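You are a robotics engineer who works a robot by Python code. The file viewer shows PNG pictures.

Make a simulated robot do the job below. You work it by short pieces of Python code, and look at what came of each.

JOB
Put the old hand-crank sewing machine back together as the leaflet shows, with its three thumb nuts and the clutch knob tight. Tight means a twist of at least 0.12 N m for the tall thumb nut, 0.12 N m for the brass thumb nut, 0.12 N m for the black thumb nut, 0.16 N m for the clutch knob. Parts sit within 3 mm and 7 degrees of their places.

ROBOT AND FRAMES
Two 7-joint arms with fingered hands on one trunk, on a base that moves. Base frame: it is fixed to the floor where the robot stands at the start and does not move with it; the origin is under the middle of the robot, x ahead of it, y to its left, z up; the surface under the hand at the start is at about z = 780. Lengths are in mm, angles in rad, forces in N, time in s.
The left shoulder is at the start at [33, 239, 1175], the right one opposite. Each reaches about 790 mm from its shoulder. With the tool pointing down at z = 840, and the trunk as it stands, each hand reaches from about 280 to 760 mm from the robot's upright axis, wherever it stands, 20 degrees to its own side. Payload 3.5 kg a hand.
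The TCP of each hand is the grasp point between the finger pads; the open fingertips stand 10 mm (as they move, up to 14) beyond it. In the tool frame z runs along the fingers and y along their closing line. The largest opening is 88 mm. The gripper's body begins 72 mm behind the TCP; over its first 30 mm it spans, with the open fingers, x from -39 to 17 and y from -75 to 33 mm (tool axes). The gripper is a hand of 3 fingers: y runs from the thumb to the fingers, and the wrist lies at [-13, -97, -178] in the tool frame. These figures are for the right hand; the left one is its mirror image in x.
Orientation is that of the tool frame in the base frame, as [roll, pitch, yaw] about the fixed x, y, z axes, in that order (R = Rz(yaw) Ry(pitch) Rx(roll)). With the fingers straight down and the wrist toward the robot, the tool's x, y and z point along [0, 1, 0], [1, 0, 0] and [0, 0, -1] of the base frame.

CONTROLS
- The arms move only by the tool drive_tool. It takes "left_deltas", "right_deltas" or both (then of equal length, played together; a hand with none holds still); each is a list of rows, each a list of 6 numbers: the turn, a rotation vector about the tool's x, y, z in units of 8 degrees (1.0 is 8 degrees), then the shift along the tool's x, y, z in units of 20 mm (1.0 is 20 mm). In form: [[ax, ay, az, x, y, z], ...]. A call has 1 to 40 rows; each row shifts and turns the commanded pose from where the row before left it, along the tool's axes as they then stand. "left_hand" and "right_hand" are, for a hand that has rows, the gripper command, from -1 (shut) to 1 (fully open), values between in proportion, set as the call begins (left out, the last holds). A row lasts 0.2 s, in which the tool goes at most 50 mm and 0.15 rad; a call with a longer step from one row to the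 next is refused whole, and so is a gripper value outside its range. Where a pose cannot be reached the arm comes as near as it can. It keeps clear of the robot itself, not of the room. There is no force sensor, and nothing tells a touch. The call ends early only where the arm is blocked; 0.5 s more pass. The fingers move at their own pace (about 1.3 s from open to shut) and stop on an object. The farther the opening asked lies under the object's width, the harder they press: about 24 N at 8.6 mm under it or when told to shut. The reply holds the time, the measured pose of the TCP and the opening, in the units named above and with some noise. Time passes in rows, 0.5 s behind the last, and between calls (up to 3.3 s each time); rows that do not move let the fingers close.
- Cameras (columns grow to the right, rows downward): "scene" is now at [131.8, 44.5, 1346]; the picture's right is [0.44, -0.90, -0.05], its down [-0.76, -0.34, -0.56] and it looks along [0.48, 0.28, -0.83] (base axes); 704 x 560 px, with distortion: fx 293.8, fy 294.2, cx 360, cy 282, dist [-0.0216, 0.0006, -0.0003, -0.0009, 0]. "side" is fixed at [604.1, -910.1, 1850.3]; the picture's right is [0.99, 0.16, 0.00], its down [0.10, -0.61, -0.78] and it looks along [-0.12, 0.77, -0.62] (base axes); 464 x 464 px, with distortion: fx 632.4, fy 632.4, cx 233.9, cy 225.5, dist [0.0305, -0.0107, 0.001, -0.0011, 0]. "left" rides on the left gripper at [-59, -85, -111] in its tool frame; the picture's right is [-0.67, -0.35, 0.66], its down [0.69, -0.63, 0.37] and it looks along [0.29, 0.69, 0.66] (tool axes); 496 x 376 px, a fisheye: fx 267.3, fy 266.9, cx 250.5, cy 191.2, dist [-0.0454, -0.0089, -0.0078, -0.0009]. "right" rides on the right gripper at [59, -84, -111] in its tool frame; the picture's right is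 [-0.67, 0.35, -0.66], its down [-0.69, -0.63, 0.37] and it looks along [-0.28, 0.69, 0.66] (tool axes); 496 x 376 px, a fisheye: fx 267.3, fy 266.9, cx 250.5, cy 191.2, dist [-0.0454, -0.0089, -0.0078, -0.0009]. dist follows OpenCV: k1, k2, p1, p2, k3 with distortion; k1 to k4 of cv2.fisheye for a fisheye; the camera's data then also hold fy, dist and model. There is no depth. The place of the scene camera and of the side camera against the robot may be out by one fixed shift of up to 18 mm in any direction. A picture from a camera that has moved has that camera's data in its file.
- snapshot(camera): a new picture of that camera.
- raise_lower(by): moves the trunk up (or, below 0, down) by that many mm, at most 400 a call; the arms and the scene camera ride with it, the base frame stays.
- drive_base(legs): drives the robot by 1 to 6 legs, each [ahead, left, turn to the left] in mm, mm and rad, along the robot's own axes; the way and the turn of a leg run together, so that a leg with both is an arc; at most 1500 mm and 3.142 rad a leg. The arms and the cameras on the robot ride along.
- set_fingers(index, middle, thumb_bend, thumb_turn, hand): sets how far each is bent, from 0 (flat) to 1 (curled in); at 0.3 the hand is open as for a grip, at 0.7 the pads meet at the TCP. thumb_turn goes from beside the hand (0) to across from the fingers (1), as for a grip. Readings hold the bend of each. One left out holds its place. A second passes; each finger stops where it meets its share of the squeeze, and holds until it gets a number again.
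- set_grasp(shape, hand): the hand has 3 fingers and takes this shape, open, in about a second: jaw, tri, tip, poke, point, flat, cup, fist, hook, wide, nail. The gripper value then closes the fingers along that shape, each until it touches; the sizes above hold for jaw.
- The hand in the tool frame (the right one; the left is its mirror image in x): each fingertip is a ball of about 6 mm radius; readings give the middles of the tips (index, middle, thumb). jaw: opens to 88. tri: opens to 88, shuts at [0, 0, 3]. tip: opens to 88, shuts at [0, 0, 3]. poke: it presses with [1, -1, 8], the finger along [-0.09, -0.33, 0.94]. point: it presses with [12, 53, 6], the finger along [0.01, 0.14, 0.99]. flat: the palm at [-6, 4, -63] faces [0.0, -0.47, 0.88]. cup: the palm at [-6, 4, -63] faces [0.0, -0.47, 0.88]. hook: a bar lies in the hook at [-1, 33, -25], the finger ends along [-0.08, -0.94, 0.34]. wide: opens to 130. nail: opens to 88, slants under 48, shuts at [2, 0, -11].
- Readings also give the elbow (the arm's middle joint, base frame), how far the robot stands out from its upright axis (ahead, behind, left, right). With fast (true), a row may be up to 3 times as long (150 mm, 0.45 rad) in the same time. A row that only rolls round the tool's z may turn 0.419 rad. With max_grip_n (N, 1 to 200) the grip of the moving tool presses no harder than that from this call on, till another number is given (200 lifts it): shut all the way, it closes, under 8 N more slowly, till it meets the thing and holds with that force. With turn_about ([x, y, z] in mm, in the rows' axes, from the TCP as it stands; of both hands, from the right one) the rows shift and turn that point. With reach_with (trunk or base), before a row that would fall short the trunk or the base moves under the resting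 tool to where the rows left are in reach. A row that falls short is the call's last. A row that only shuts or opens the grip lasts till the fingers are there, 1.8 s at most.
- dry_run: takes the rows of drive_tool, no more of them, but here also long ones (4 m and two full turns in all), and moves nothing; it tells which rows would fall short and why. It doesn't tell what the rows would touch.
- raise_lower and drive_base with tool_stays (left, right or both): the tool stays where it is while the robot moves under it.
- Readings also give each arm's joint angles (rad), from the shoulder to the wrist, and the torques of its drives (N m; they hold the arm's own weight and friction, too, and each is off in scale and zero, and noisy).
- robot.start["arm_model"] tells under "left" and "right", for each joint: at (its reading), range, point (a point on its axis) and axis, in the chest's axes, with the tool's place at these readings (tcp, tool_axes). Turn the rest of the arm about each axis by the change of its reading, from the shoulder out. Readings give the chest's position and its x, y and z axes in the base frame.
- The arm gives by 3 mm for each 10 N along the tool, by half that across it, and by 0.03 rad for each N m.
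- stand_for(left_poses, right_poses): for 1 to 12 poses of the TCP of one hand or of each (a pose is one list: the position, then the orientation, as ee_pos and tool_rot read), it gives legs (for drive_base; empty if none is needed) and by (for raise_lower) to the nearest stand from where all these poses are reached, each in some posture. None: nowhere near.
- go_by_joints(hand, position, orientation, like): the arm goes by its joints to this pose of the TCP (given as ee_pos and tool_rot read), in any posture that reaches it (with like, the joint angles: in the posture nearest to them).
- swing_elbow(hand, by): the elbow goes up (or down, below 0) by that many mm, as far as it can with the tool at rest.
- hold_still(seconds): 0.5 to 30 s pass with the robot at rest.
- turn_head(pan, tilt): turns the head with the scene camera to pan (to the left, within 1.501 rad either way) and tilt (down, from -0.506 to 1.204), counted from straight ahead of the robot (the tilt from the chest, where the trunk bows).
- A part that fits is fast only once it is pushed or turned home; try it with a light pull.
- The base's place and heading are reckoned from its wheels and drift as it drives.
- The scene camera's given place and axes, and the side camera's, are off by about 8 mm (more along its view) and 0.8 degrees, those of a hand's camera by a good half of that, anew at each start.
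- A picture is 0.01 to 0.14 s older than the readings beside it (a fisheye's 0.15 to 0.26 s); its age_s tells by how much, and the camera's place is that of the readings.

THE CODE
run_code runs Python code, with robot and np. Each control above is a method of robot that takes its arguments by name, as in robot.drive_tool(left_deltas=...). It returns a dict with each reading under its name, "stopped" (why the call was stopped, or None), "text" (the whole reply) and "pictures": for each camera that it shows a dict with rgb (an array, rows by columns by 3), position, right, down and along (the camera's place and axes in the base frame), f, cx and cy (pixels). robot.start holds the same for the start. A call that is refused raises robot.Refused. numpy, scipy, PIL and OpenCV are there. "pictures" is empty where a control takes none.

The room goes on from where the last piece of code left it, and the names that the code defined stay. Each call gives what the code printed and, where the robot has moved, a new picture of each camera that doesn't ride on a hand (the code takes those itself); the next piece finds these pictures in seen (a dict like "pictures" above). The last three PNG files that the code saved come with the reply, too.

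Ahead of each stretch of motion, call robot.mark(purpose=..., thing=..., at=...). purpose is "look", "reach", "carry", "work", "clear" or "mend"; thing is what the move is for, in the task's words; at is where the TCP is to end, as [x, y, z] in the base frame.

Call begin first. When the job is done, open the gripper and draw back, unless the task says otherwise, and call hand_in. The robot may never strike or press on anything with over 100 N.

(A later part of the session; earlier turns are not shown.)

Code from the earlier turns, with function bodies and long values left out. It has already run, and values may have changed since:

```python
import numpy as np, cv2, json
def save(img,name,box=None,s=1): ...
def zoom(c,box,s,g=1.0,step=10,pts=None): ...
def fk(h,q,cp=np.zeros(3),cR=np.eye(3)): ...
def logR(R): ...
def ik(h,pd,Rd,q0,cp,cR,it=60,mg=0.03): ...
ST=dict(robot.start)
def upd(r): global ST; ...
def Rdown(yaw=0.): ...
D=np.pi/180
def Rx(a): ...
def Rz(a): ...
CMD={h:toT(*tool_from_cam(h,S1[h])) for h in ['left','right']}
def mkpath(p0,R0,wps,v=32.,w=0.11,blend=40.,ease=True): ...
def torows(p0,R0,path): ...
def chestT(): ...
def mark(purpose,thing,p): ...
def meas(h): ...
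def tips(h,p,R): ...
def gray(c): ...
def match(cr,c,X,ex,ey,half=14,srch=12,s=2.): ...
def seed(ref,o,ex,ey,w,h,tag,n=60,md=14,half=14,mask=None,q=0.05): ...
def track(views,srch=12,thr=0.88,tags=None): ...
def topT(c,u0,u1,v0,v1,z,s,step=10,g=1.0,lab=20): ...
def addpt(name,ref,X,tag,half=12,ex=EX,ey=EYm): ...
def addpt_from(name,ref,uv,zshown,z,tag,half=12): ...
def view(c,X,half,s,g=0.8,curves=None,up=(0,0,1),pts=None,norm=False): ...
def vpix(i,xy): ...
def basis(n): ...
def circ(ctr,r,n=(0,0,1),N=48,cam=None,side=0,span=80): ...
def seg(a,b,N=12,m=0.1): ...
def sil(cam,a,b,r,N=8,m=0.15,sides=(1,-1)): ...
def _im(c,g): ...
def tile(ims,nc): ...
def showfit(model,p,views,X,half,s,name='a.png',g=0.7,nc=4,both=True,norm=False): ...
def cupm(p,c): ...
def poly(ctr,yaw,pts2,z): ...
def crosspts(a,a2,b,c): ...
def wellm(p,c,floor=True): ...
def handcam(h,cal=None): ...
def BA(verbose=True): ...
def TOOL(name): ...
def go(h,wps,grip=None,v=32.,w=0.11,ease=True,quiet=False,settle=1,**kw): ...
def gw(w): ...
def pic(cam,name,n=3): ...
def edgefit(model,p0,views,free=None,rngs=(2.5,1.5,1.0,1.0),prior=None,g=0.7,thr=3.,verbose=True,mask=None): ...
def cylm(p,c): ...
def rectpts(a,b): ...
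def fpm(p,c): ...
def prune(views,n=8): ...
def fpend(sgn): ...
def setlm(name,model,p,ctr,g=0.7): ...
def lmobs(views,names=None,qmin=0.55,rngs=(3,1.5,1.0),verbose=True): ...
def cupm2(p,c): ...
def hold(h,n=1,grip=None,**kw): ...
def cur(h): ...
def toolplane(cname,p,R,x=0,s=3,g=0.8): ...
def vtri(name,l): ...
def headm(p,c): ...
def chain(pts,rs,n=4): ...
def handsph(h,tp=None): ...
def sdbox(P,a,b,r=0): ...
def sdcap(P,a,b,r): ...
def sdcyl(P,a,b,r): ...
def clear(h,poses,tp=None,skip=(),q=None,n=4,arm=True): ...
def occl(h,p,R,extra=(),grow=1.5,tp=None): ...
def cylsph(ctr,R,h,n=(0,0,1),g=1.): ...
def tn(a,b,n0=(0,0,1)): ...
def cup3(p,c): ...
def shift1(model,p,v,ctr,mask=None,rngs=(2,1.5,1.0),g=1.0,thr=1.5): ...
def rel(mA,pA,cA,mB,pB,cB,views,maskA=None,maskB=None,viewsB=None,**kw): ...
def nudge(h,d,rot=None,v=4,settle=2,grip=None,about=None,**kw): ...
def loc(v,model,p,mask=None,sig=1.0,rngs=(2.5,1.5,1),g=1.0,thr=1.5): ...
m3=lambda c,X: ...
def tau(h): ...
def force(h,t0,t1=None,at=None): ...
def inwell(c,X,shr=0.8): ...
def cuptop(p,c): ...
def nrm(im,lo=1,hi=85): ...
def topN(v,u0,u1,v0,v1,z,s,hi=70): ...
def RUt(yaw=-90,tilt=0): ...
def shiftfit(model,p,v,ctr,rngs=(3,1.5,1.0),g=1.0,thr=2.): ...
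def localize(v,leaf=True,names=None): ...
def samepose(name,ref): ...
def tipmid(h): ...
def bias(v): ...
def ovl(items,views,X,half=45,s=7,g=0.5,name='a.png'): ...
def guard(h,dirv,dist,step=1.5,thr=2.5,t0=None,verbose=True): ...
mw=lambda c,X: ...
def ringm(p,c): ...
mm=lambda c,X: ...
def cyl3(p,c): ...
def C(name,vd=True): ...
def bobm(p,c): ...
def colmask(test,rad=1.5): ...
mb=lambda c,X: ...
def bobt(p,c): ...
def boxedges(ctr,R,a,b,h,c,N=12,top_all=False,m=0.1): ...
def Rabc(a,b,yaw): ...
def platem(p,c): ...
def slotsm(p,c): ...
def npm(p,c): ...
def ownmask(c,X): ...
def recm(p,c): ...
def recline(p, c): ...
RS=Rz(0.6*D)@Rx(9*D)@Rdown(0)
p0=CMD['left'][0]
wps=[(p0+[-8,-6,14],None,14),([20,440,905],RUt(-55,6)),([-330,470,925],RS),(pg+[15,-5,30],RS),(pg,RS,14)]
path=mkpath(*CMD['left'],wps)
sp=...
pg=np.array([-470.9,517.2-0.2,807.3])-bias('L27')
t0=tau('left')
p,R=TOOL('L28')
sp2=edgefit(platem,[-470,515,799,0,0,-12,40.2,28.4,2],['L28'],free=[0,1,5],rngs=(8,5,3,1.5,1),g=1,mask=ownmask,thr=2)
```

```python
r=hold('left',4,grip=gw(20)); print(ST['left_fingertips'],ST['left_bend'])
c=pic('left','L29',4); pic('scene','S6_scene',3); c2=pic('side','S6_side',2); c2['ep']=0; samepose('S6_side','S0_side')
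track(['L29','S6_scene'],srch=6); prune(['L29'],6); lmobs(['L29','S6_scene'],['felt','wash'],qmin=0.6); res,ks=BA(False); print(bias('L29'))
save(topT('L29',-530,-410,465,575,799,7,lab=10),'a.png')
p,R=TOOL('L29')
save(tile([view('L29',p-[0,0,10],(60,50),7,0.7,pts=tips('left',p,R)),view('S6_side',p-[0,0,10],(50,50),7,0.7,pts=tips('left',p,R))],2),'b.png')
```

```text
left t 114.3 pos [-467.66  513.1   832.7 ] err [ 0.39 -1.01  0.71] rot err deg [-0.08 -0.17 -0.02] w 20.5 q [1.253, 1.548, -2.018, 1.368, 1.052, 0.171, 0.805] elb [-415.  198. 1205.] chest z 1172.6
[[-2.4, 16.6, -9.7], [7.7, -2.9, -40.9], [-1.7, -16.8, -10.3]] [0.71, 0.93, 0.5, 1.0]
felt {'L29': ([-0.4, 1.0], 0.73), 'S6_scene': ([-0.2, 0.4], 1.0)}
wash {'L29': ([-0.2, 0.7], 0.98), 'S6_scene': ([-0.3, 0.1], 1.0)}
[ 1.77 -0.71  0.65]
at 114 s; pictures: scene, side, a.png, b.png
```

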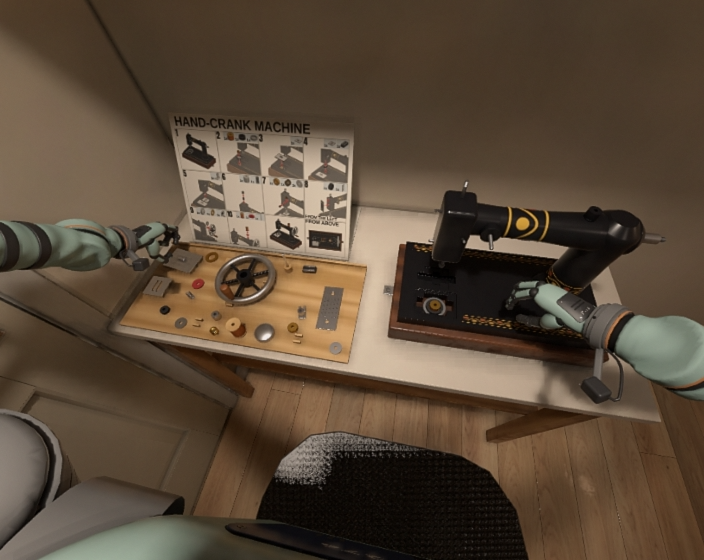

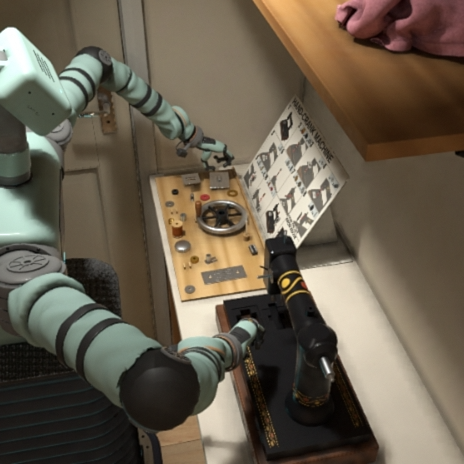

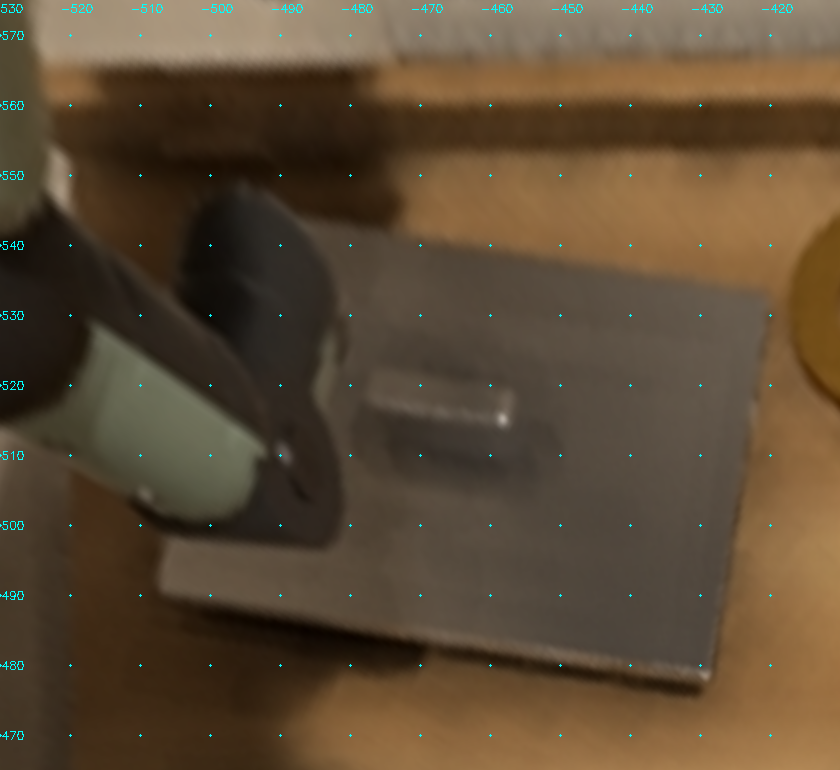

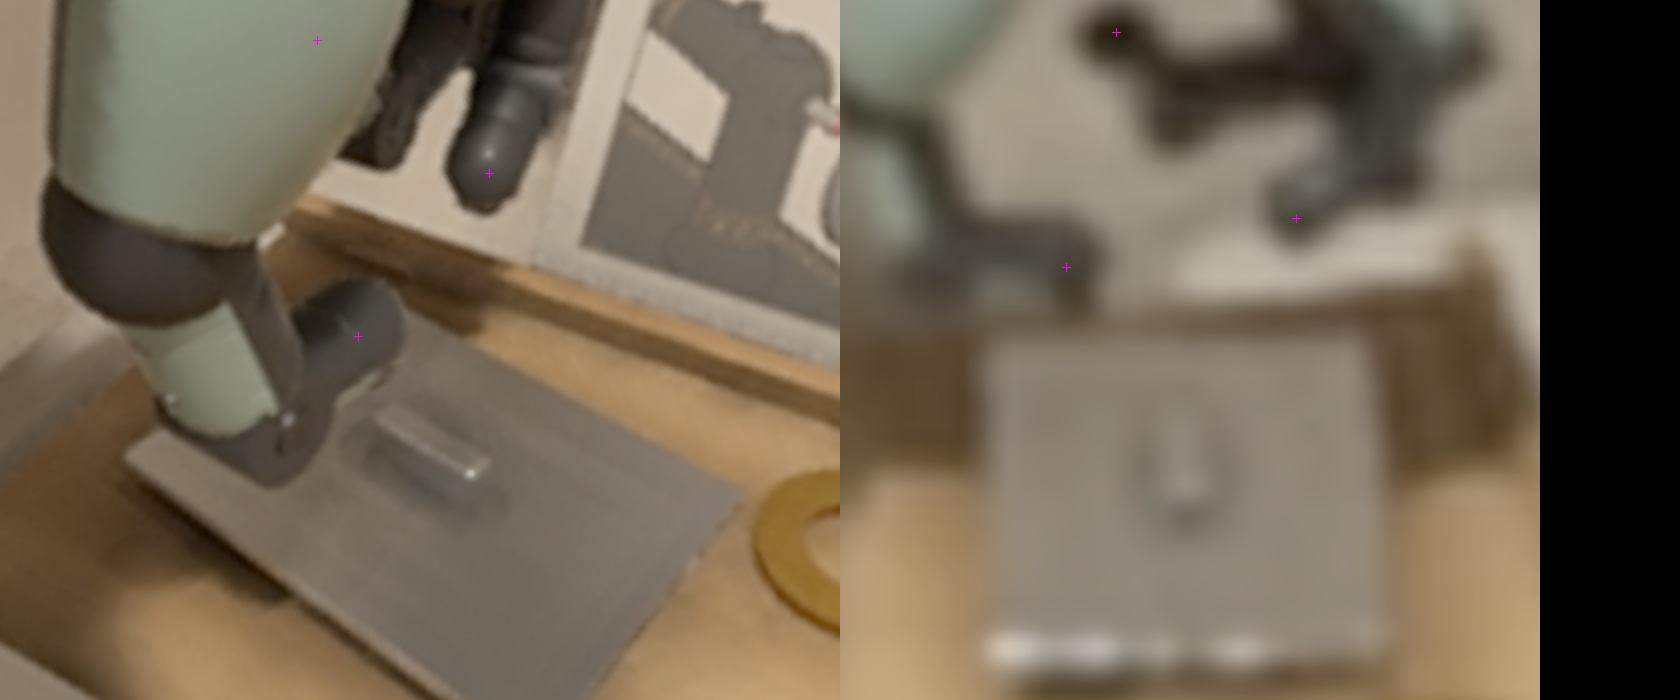

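```python
sp2=edgefit(platem,[-463.7,511.8,799,0,0,-8.7,40,27.8,2],['L29','S6_scene','S6_side'],free=[0,1,2,3,4,5,6,7],rngs=(1.5,1,1),g=1,mask=ownmask,thr=2)
sp3=edgefit(platem,[-463.7,511.8,799,0,0,-8.7,40,27.8,2],['L29'],free=[0,1,5,6,7],rngs=(1.5,1,1),g=1,mask=ownmask,thr=2)
R_=Rabc(*sp3[3:6])
ribm=lambda p,c: boxedges(np.array(p[:3])+[0,0,7],Rabc(*p[3:6]),10,3,0,c,top_all=True,N=6)
ovl([(platem,sp3,ownmask),(ribm,sp3,None)],['L29'],sp3[:3],(60,50),8,0.7,'b.png')
```

```text
fit [-464.14  512.02  798.09    1.51   -0.2    -9.31   40.86   28.13    2.  ] sd [0.5  0.34 0.51 0.95 0.72 0.38 0.54 0.26] q 0.78 used ['32/48', '43/48', '48/48']
fit [-463.23  511.36  799.      0.      0.     -9.11   40.06   28.48    2.  ] sd [0.52 0.13 0.25 0.53 0.1 ] q 0.67 used ['35/48']
at 114 s; pictures: b.png
```

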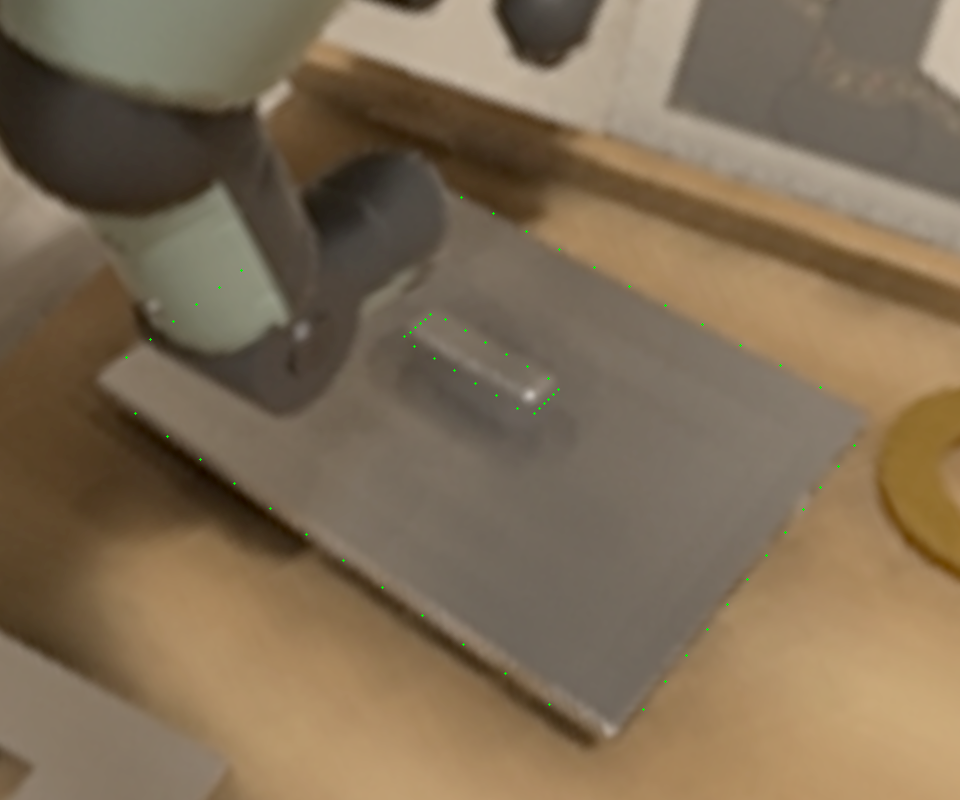

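```python
RS=Rz(-9.1*D)@Rx(2*D)@Rdown(0); mid=np.array([-2.0,-0.1,-10.2])
b=np.array([1.0,-0.8,0.6])
pg=np.array([-463.5,511.9,799+5.0])-RS@mid-b; print(pg)
r=go('left',[(pg+[0,0,14],RS,12),(pg+[0,0,5],RS,6)],settle=0); t0=tau('left')
hit=guard('left',[0,0,-1],7.5,1.5,3.5,t0)
print(ST['left_fingertips'])
c=pic('left','L30',3); p,R=TOOL('L30'); c2=pic('side','S7_side',2); c2['ep']=0; samepose('S7_side','S0_side')
save(tile([view('L30',p+[0,0,8],(45,40),9,0.7,pts=tips('left',p,R)),view('S7_side',p+[0,0,8],(35,40),9,0.7,pts=tips('left',p,R))],2),'b.png')
```

```text
[-466.4   513.47  793.21]
left t 115.8 pos [-465.    512.21  797.5 ] err [ 1.4  -1.25 -0.71] rot err deg [-0.01 -0.29 -0.11] w 20.5 q [1.339, 1.344, -2.316, 1.119, 0.62, 0.447, 1.152] elb [-389.  245. 1187.] chest z 1177.2
  s 1.5 cmd [-466.4   513.47  796.71] err [ 0.5  -1.49 -1.56] F [-0.19  0.29 -0.38]
  s 3.0 cmd [-466.4   513.47  795.21] err [ 1.53 -1.97 -1.43] F [0.33 1.51 1.12]
  s 4.5 cmd [-466.4   513.47  793.71] err [ 1.47 -2.07 -0.28] F [-0.02 -0.12  3.26]
  s 6.0 cmd [-466.4   513.47  792.21] err [ 1.83 -1.95  1.12] F [-0.99  0.83  4.82]
[[-1.6, 15.3, -9.8], [7.7, -2.9, -40.9], [-0.1, -17.4, -12.2]]
at 118 s; pictures: scene, side, b.png
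```

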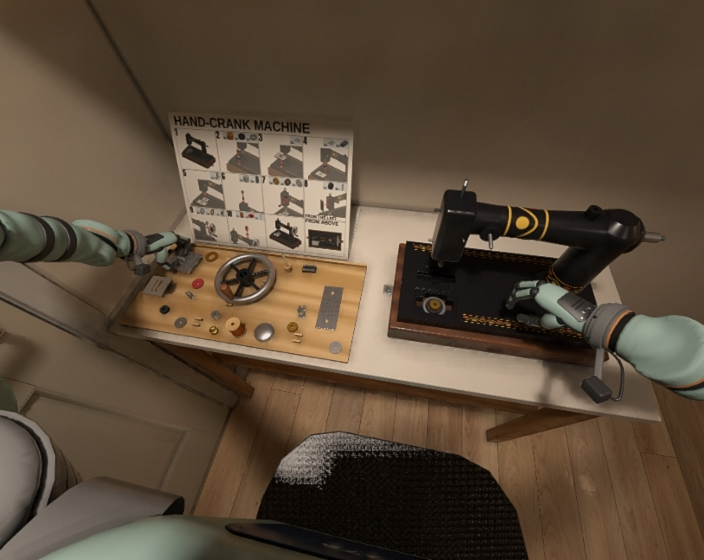

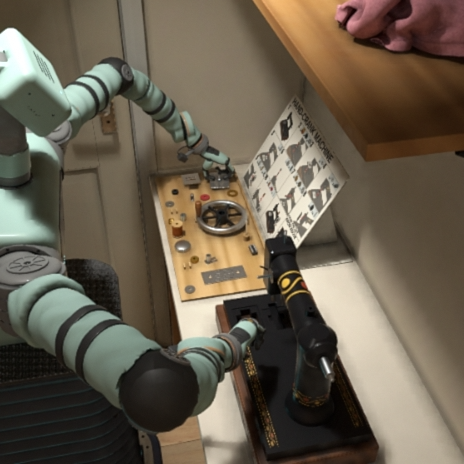

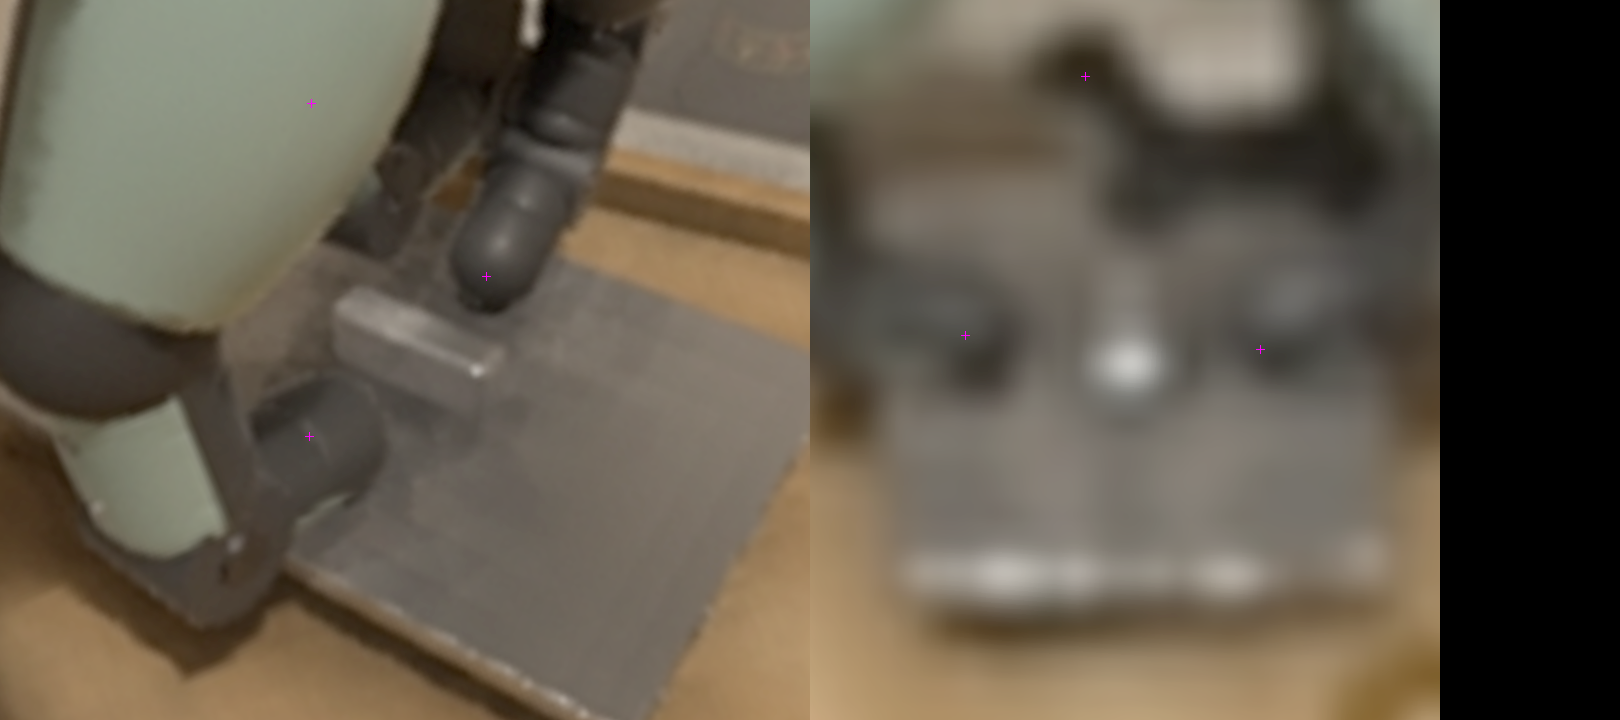

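```python
r=hold('left',1,grip=-1,max_grip_n=10); print(ST['left_fingertips'],force('left',t0))
c=pic('left','L31',2); p,R=TOOL('L31'); v1=view('L31',p+[0,0,8],(45,40),7,0.7,pts=tips('left',p,R))
r=go('left',[(CMD['left'][0]+[0,0,8],RS,4)],settle=2); print(ST['left_fingertips'])
c=pic('left','L32',2); p,R=TOOL('L32'); v2=view('L32',p+[0,0,8],(45,40),7,0.7,pts=tips('left',p,R))
save(np.hstack([v1,v2]),'a.png')
```

```text
left t 118.7 pos [-464.86  511.73  793.3 ] err [ 1.54 -1.73  1.09] rot err deg [ 0.06 -0.24  0.  ] w 12.5 q [1.325, 1.358, -2.278, 1.124, 0.583, 0.436, 1.175] elb [-395.  246. 1182.] chest z 1172.1
[[-3.1, 8.6, -10.8], [7.7, -2.9, -40.9], [-1.7, -12.3, -12.0]] [-0.21  0.87  6.76]
left t 120.2 pos [-465.94  511.71  799.7 ] err [ 0.47 -1.76 -0.51] rot err deg [-0.05 -0.22 -0.11] w 1.3 q [1.326, 1.386, -2.246, 1.148, 0.515, 0.415, 1.227] elb [-399.  238. 1187.] chest z 1172.2
[[-8.9, 3.4, -10.7], [8.6, -3.0, -46.3], [-2.1, -9.9, -11.0]]
at 120 s; pictures: scene, side, a.png
```

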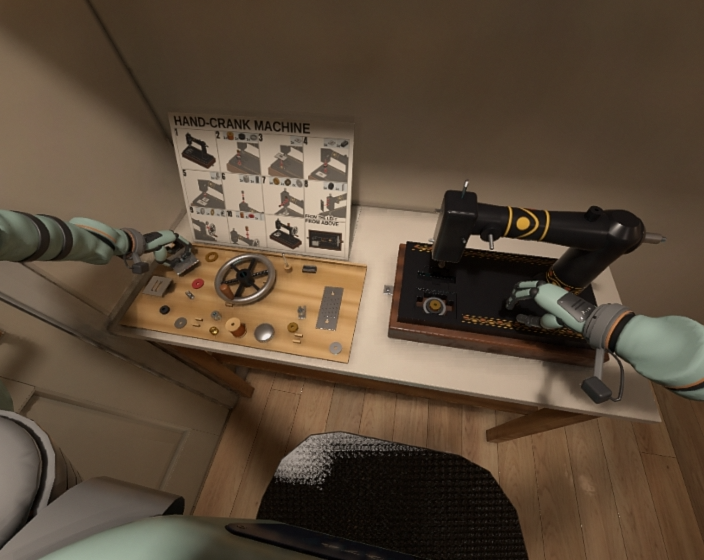

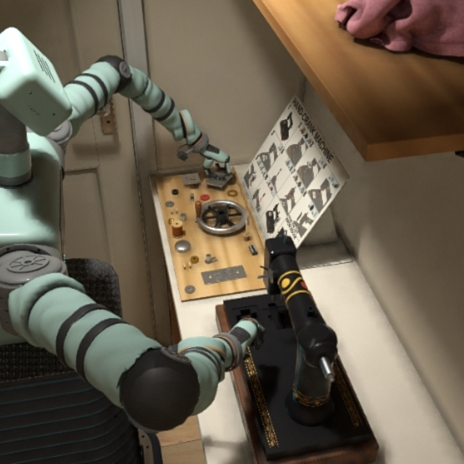

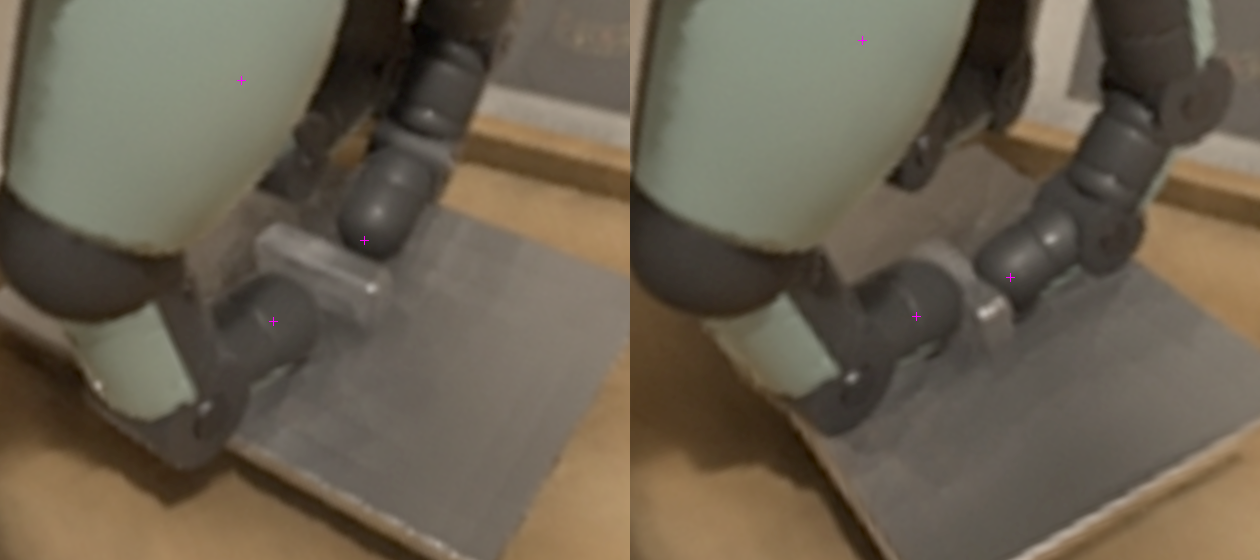

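```python
r=hold('left',3,grip=-1,max_grip_n=5); print(ST['left_fingertips'],ST['left_bend'],force('left',t0))
c=pic('left','L33',3); p,R=TOOL('L33')
save(zoom(c,(120,60,496,376),3,0.7,0),'a.png')
save(np.hstack([topT(v,-530,-380,445,575,804,4.2,lab=10) for v in ['L32','L33']]),'b.png')
```

```text
left t 121.3 pos [-465.94  511.71  799.6 ] err [ 0.47 -1.76 -0.61] rot err deg [-0.05 -0.22 -0.11] w 0.7 q [1.326, 1.384, -2.246, 1.148, 0.515, 0.415, 1.227] elb [-399.  238. 1187.] chest z 1172.2
[[-3.7, 5.0, -9.8], [8.3, -1.9, -50.1], [-3.4, -8.9, -10.6]] [0.75, 1.0, 0.5, 1.0] [ 0.13 -0.24 -0.54]
at 121 s; pictures: scene, side, a.png, b.png
```

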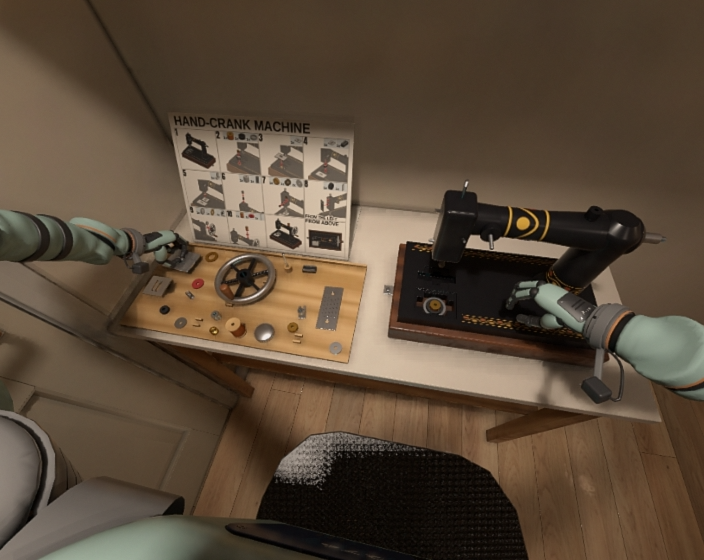

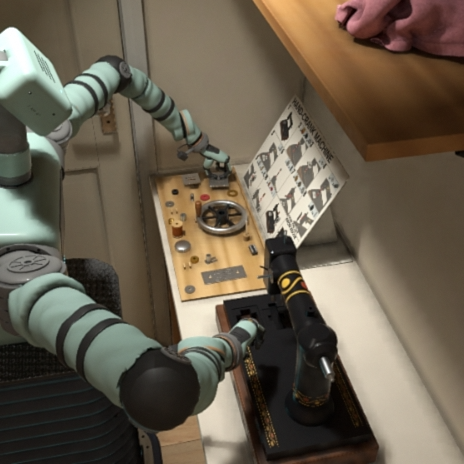

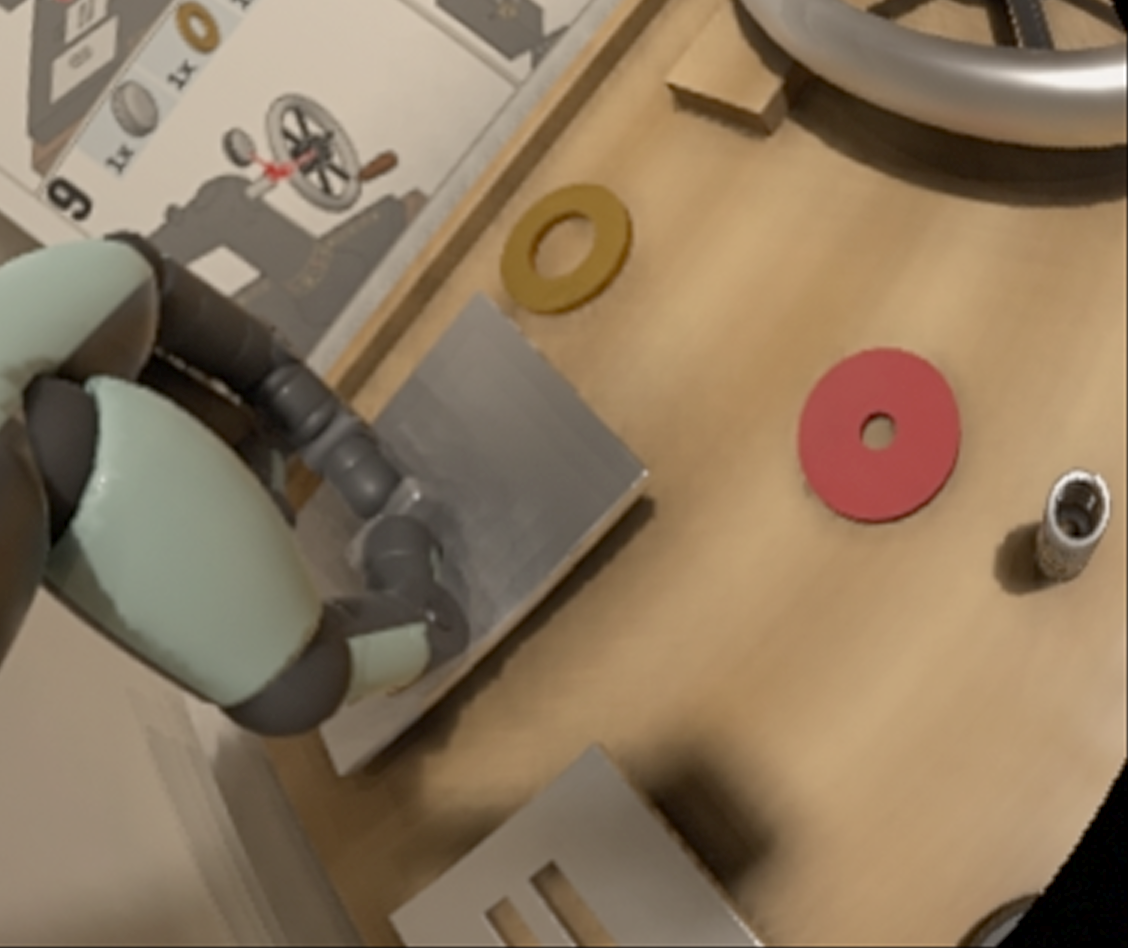

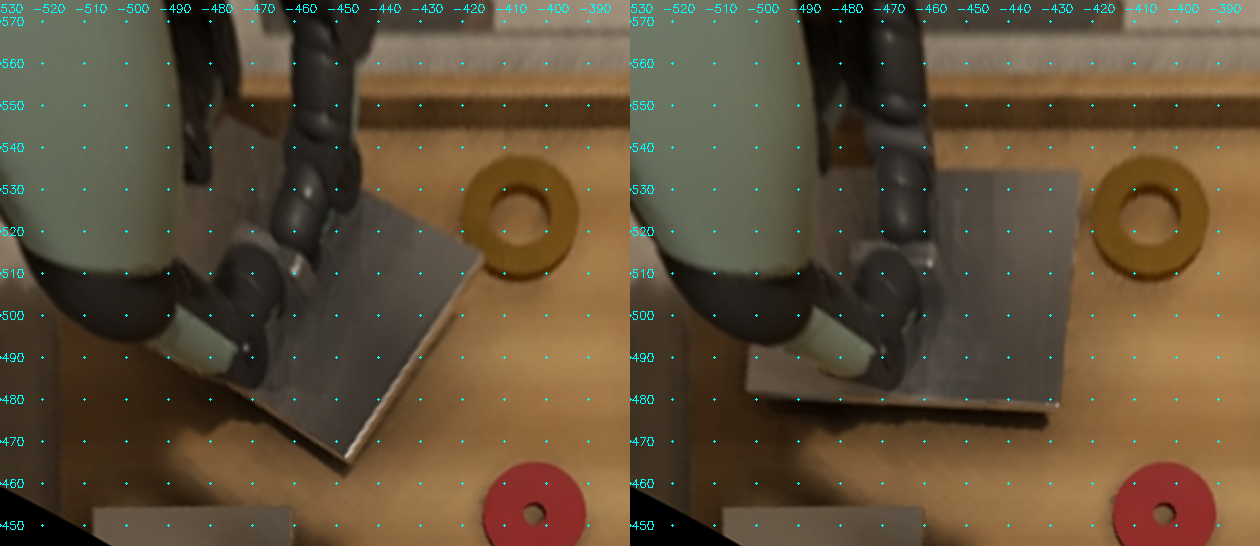

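```python
def fitplate(v,init,free=(0,1,2,3,4,5),rngs=(4,3,2,1,1),md=None,mask=ownmask,**k):
    return edgefit(md or platem,init,v,free=list(free),rngs=rngs,g=1,mask=mask,thr=1.5,**k)
def handsph(h,tp=None):
    sx=1 if h=='left' else -1
    tp=np.array(ST[h+'_fingertips'] if tp is None else tp,float)*[sx,1,1]; S=[]; L=[]
    def add(o,l): S.extend(o); L.extend([l]*len(o))
    nail=tp[2][2]<-5
    for i,xm in((0,-7),(1,12)):
        t=tp[i]; m=np.array([xm,29,-66.])
        if t[2]<-20: ch=[m,[xm-2,38,-32],[xm-4,15,-24],t]
        elif nail: ch=[m,[0.6*xm+0.4*t[0],33+0.3*t[1],-33],[0.2*xm+0.8*t[0],t[1]+13,-17],t]
        else: ch=[m,[0.6*xm+0.4*t[0],0.3*t[1]+35,-33],[0.2*xm+0.8*t[0],0.6*t[1]+20,-11+0.3*(t[2]-3)],t]
        add(chain(ch,[8,8.5,7.5,6]),['index','middle'][i])
    t=tp[2]
    if nail: add(chain([[-2,-24,-68],[-1,-24+0.5*t[1],-40],[t[0],t[1]-19,-13],t],[17,11,8,6]),'thumb')
    else: add(chain([[-2,-24,-68],[-1,-24+0.25*t[1],-42],[t[0],-13+0.62*t[1],-15+0.6*(t[2]-3)],t],[17,11,8.5,6]),'thumb')
    for x in(-6,4,13): add(chain([[x,20,-72],[x+(x+6)*0.5,-10,-86],[x+(x+6)*0.75,-35,-97]],[11,12,13],5),'palm')
    ax=np.array([0,.6,.8]); e2=np.array([0,.8,-.6])
    for s in(0,-14):
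        add([np.r_[np.array([13,-53,-119])+ax*s+30*(np.cos(a)*np.array([1,0,0])+np.sin(a)*e2),8] for a in np.linspace(0,2*np.pi,20,endpoint=False)],'flange')
    add(chain([[13,-72,-145],[13,-97,-178]],[33,48],3),'wrist')
    add([np.r_[-62,-92,-120,22],np.r_[-45,-80,-130,14]],'camera')
    S=np.array(S); S[:,0]*=sx; return S,L
def intool(v,ctr,Ro):
    p,R=TOOL(v); return R.T@(np.array(ctr)-p),R.T@Ro
s33=fitplate(['L33'],[-463,508,803,0,-5,-3,40.1,28.3,2])
mark('carry','slide plate',[145,460,850])
r=go('left',[(CMD['left'][0]+[6,-4,24],None,7)],settle=1); print(ST['left_fingertips'])
c=pic('left','L34',3); p,R=TOOL('L34'); a,Ra=intool('L33',s33[:3],Rabc(*s33[3:6]))
s34=fitplate(['L34'],np.r_[p+R@a,s33[3:]]); print(intool('L33',s33[:3],np.eye(3))[0],intool('L34',s34[:3],np.eye(3))[0])
save(np.hstack([view(v,s[:3],(55,50),5.5,0.7,curves=platem(s,C(v))) for v,s in(('L33',s33),('L34',s34))]),'a.png')
```

```text
fit [-464.72  508.49  801.87    1.13   -5.1    -5.86   40.1    28.3     2.  ] sd [0.19 0.52 0.59 0.54 0.72 0.44] q 0.52 used ['30/48']
left t 123.0 pos [-460.62  509.93  822.7 ] err [-0.22  0.47 -1.51] rot err deg [-0.05 -0.22 -0.11] w 0.8 q [1.421, 1.456, -2.276, 1.246, 0.415, 0.37, 1.321] elb [-402.  226. 1205.] chest z 1171.4
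[[-2.3, 5.7, -10.0], [8.0, -2.0, -47.7], [-3.4, -8.9, -10.6]]
fit [-456.87  506.02  825.77    1.91   -5.42   -5.09   40.1    28.3     2.  ] sd [0.22 0.58 0.61 0.7  0.82 0.49] q 0.50 used ['28/48']
[-2.69 -3.35 -3.93] [-3.03 -3.15 -5.  ]
at 123 s; pictures: scene, side, a.png
```

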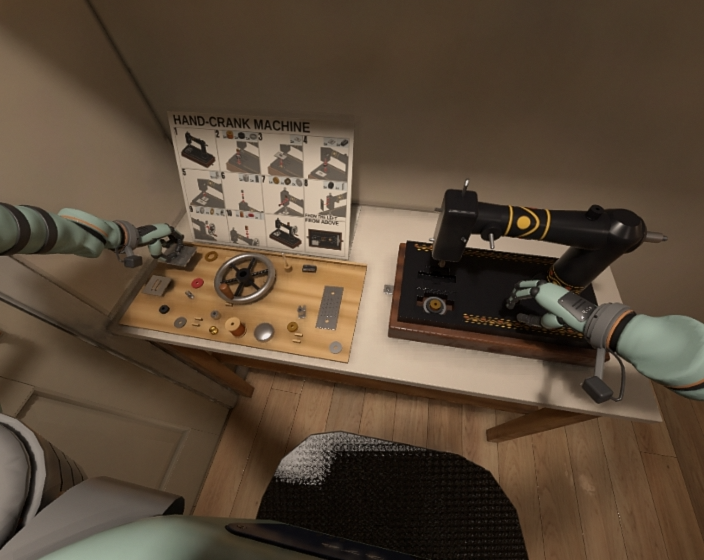

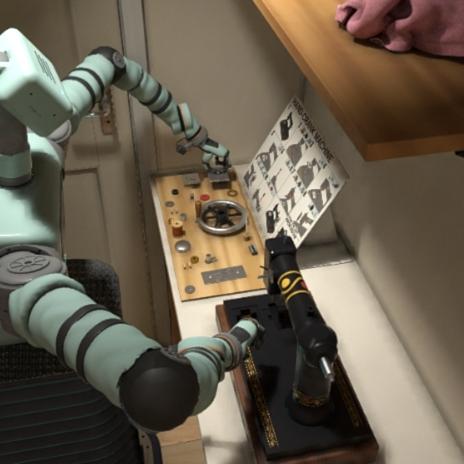

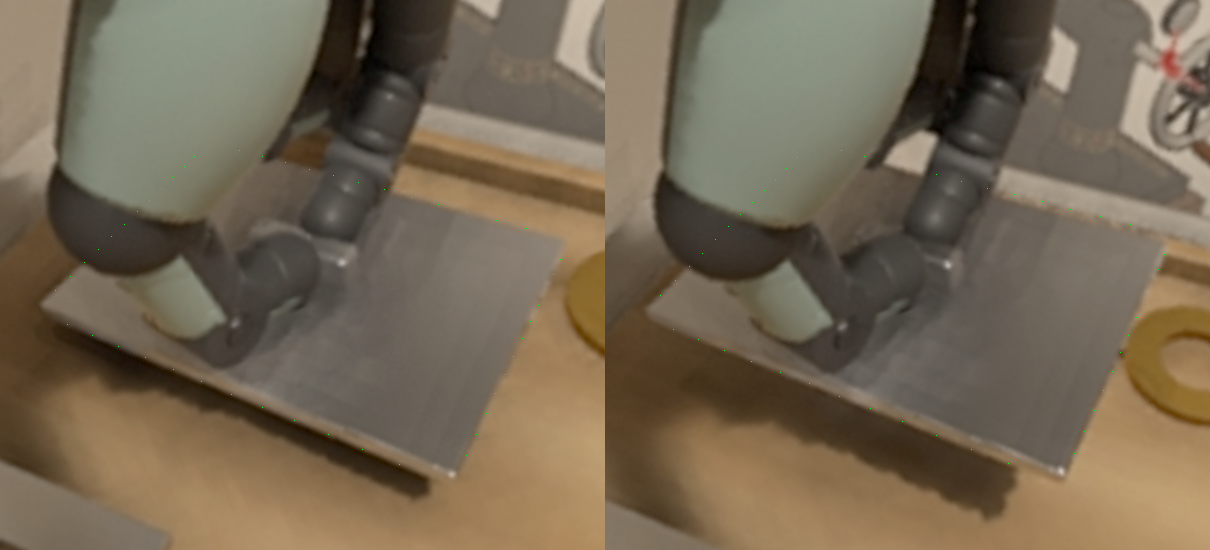

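```python
a,Ra=intool('L34',s34[:3],Rabc(*s34[3:6])); a=np.array([-2.9,-3.2,-4.5])
Rp=Rabc(1.8,0,0.35); RP=Rp@Ra.T; print(logR(RP@Rdown(0).T)/D)
bm=np.array([-0.4,-0.9,-1.3])
ph=np.array([145.3,458.5,853.5+2+4])-RP@a-bm
wps=[([-430,495,875],None,16),([-300,470,905],RP),([30,440,895],RP),(ph+[-25,-14,14],RP,20),(ph+[-3,-4,4],RP,10),(ph,RP,4)]
path=mkpath(*CMD['left'],wps); clear('left',path,skip=['tray','table','bed','wood'])
print(len(path),robot.dry_run(left_deltas=torows(*CMD['left'],path))['text'])
r=go('left',wps,settle=2); print(ST['left_fingertips'])
c=pic('left','L35',4); cr=pic('right','R22',4); samepose('R22','R4'); p,R=TOOL('L35')
save(tile([view(v,[145,460,858],(60,50),5.5,0.5) for v in['R22','L35']],2),'a.png')
save(view('R22',[145,490,895],(60,60),7,0.5),'b.png')
```

```text
[ 1.61  5.09 -3.57]
clear: [('nbar', (4.8, 'middle', 29)), ('head', (7.1, 'palm', 29)), ('pbar', (19.2, 'middle', 29)), ('wallL', (28.5, 'wrist', 0))] | IK fail [] q end [ 1.78  0.31 -1.88  1.77  1.29 -1.5   2.46] mg 0.03
30 left hand would fall short: row 10, 11, 12, 13, 14, 15, 16, 17, 18, 19, 20, 21, 22, 23, 24, 25, 26, 27 (row 10: joint 5, 7 at its end (1 is at the shoulder); short by 9.0 mm and 0.017 rad; another posture of the arm reaches the last pose; with reach_with the robot looks for a place from which the rows are in reach)
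left fingertips at the last pose, as now bent (base frame): [[488.0, 25.0, 866.0], [478.0, 30.0, 904.0], [474.0, 21.0, 866.0]]
left t 127.4 pos [-287.    468.89  904.1 ] err [-429.62    5.98   47.44] rot err deg [-0.06 -0.21 -0.43] w 0.4 q [0.134, 0.96, 0.058, 2.084, -2.857, 1.559, 3.018] elb [-391.  107. 1000.] chest z 1173.3
[[-2.5, 3.4, -9.2], [8.0, -2.0, -47.7], [-1.0, -9.4, -11.4]]
at 127 s; pictures: scene, side, a.png, b.png
```

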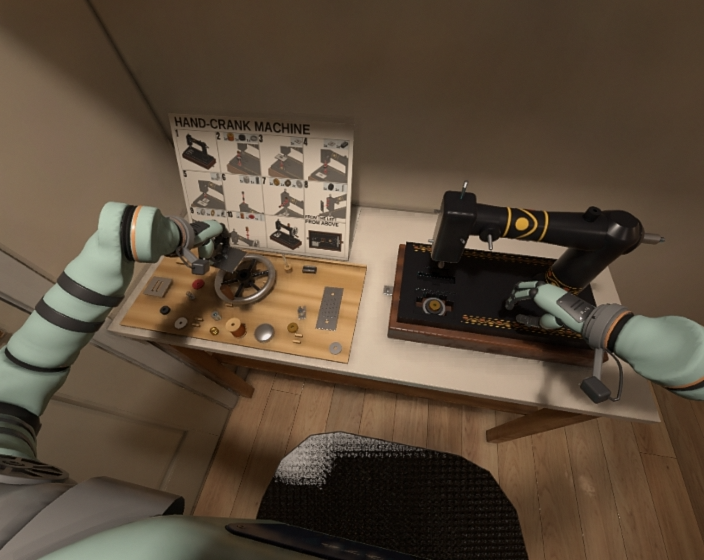

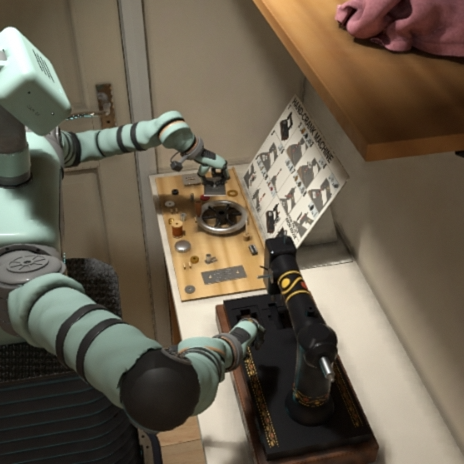

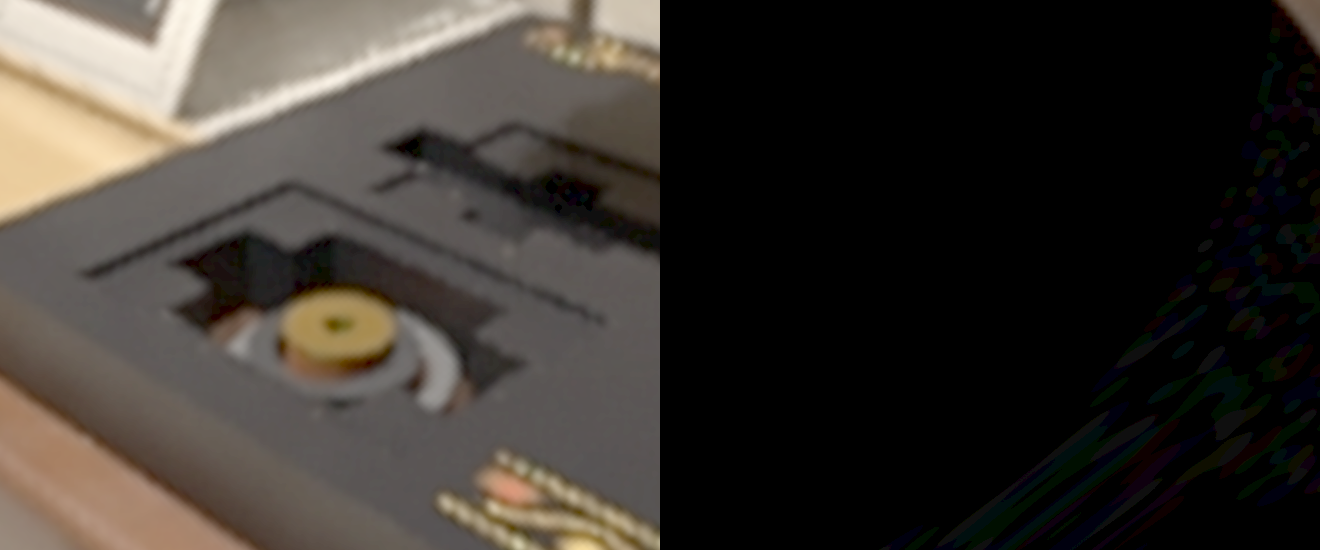

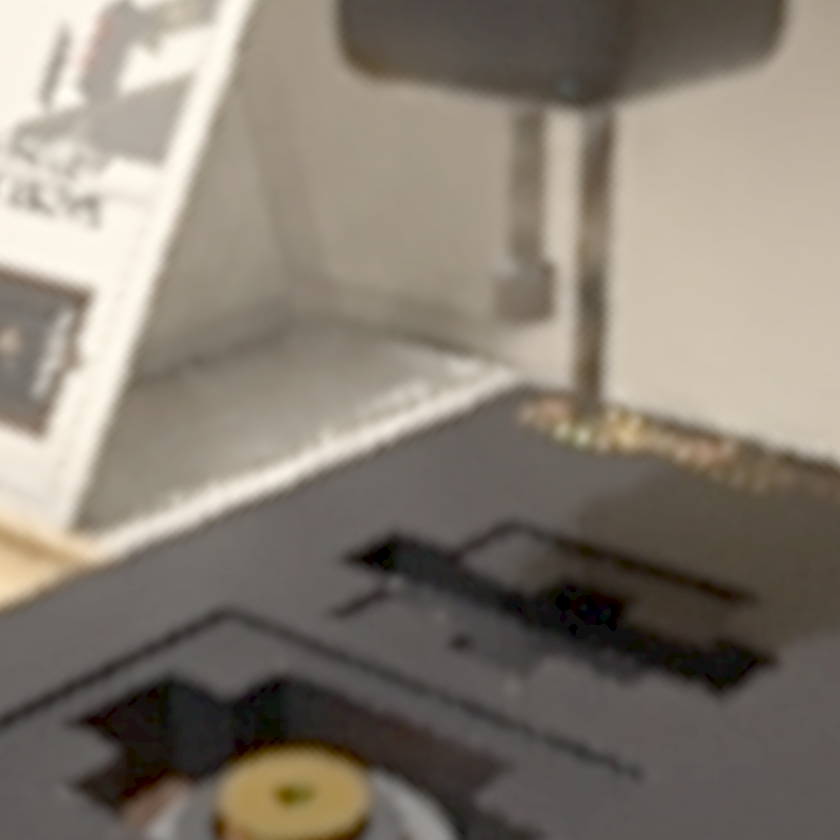

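```python
print(r['text'][:600]); print(r['stopped'])
pc,Rc=meas('left'); CMD['left']=(pc,Rc)
q0=np.array(ST['left_joint angles']); cp,cR=chestT()
def jeval(h,q0,q1,n=17):
    T_=[fk(h,q0*(1-t)+q1*t,cp,cR) for t in np.linspace(0,1,n)]
    tilt=max(np.arccos(np.clip(-x[1][2,2],-1,1)) for x in T_)/D; P=np.array([x[0] for x in T_])
    return tilt,P,T_
best=[]
for u in(-420,-350,-280,-200,-100):
  for v in(430,520,580):
    for z in(920,1000):
      for yaw in(-75,-45,-15,15):
        R=Rz(yaw*D)@Rdown(0)
        for seed_ in([0.2,0.9,0,2,0.5,-1.4,0.3],[0.6,1.3,-0.6,1.8,0.9,-1,0.8],[1.2,1.5,-1.5,1.8,0.5,-0.7,1.5],[1.7,1.3,-2.2,1.8,-0.5,-0.4,2.2]):
            q1,ok,_=ik('left',np.array([u,v,z],float),R,seed_,cp,cR,it=25)
            if ok and q1[5]<-0.15:
                t,P,_=jeval('left',q0,q1,9); best.append((t,u,v,z,yaw,q1,P.min(0),P.max(0)))
best.sort(key=lambda x:x[0])
for b_ in best[:10]: print(round(b_[0]),b_[1:5],b_[5],b_[6].round(),b_[7].round())
```

```text
clock: 127.4
left_ee_pos: [338.6, 433.1, 904.1]
left_tool_rot: [3.117, -0.086, 1.86]
left_width: 0.4
left_shape: nail
left_bend: [0.75, 1.0, 0.5, 1.0]
left_fingertips: [[-2.5, 3.4, -9.2], [8.0, -2.0, -47.7], [-1.0, -9.4, -11.4]]
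left_joint angles: [0.134, 0.96, 0.058, 2.084, -2.857, 1.559, 3.018]
left_joint torques: [6.28, 9.17, 5.28, 3.57, -0.16, -0.47, 0.06]
left_elbow: [-36.3, 403.5, 1000.3]
left hand out of reach, approached as far as the arm can: row 10 (row 10: joint 5, 7 at its end (1 is at the shoulder); short by 8.0 mm and 0.017 rad)
right_ee_pos: [500.3, -104.2, 915.1]
right_tool_rot
None
24 (-420, 430, 920, 15) [ 2.06  1.95 -2.54  1.92  1.12 -0.52  1.13] [-420.  430.  906.] [-64. 534. 986.]
26 (-280, 430, 920, -15) [ 2.06  1.8  -2.52  2.15  1.02 -0.39  0.95] [-285.  405.  906.] [-22. 478. 976.]
27 (-350, 430, 920, 15) [ 2.07  1.87 -2.53  2.12  0.89 -0.69  1.57] [-350.  429.  906.] [-36. 508. 982.]
27 (-100, 430, 920, -45) [ 2.12  1.24 -2.53  2.25  0.29 -0.27  1.69] [-285.  337.  906.] [ 71. 475. 955.]
29 (-200, 430, 920, -15) [ 2.08  1.57 -2.53  2.3   0.61 -0.57  1.67] [-285.  376.  906.] [ 32. 474. 971.]
30 (-350, 430, 920, -15) [ 2.05  1.91 -2.52  1.96  1.69 -0.33  0.14] [-350.  413.  906.] [-43. 522. 995.]
32 (-350, 520, 920, 15) [ 2.02  1.51 -2.53  1.81  1.   -0.49  1.61] [-350.  430.  906.] [  0. 556. 945.]
32 (-420, 520, 920, 15) [ 1.96  1.56 -2.54  1.62  1.33 -0.32  1.1 ] [-420.  434.  899.] [-32. 571. 936.]
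32 (-200, 520, 920, -15) [ 2.08  1.28 -2.54  1.96  0.69 -0.33  1.67] [-285.  391.  906.] [ 51. 520. 948.]
32 (-420, 520, 1000, 15) [ 2.23  1.7  -2.54  1.66  1.68 -0.6   0.82] [-420.  461.  906.] [ -28.  615. 1032.]
at 127 s; pictures: none, as the robot has not moved
```

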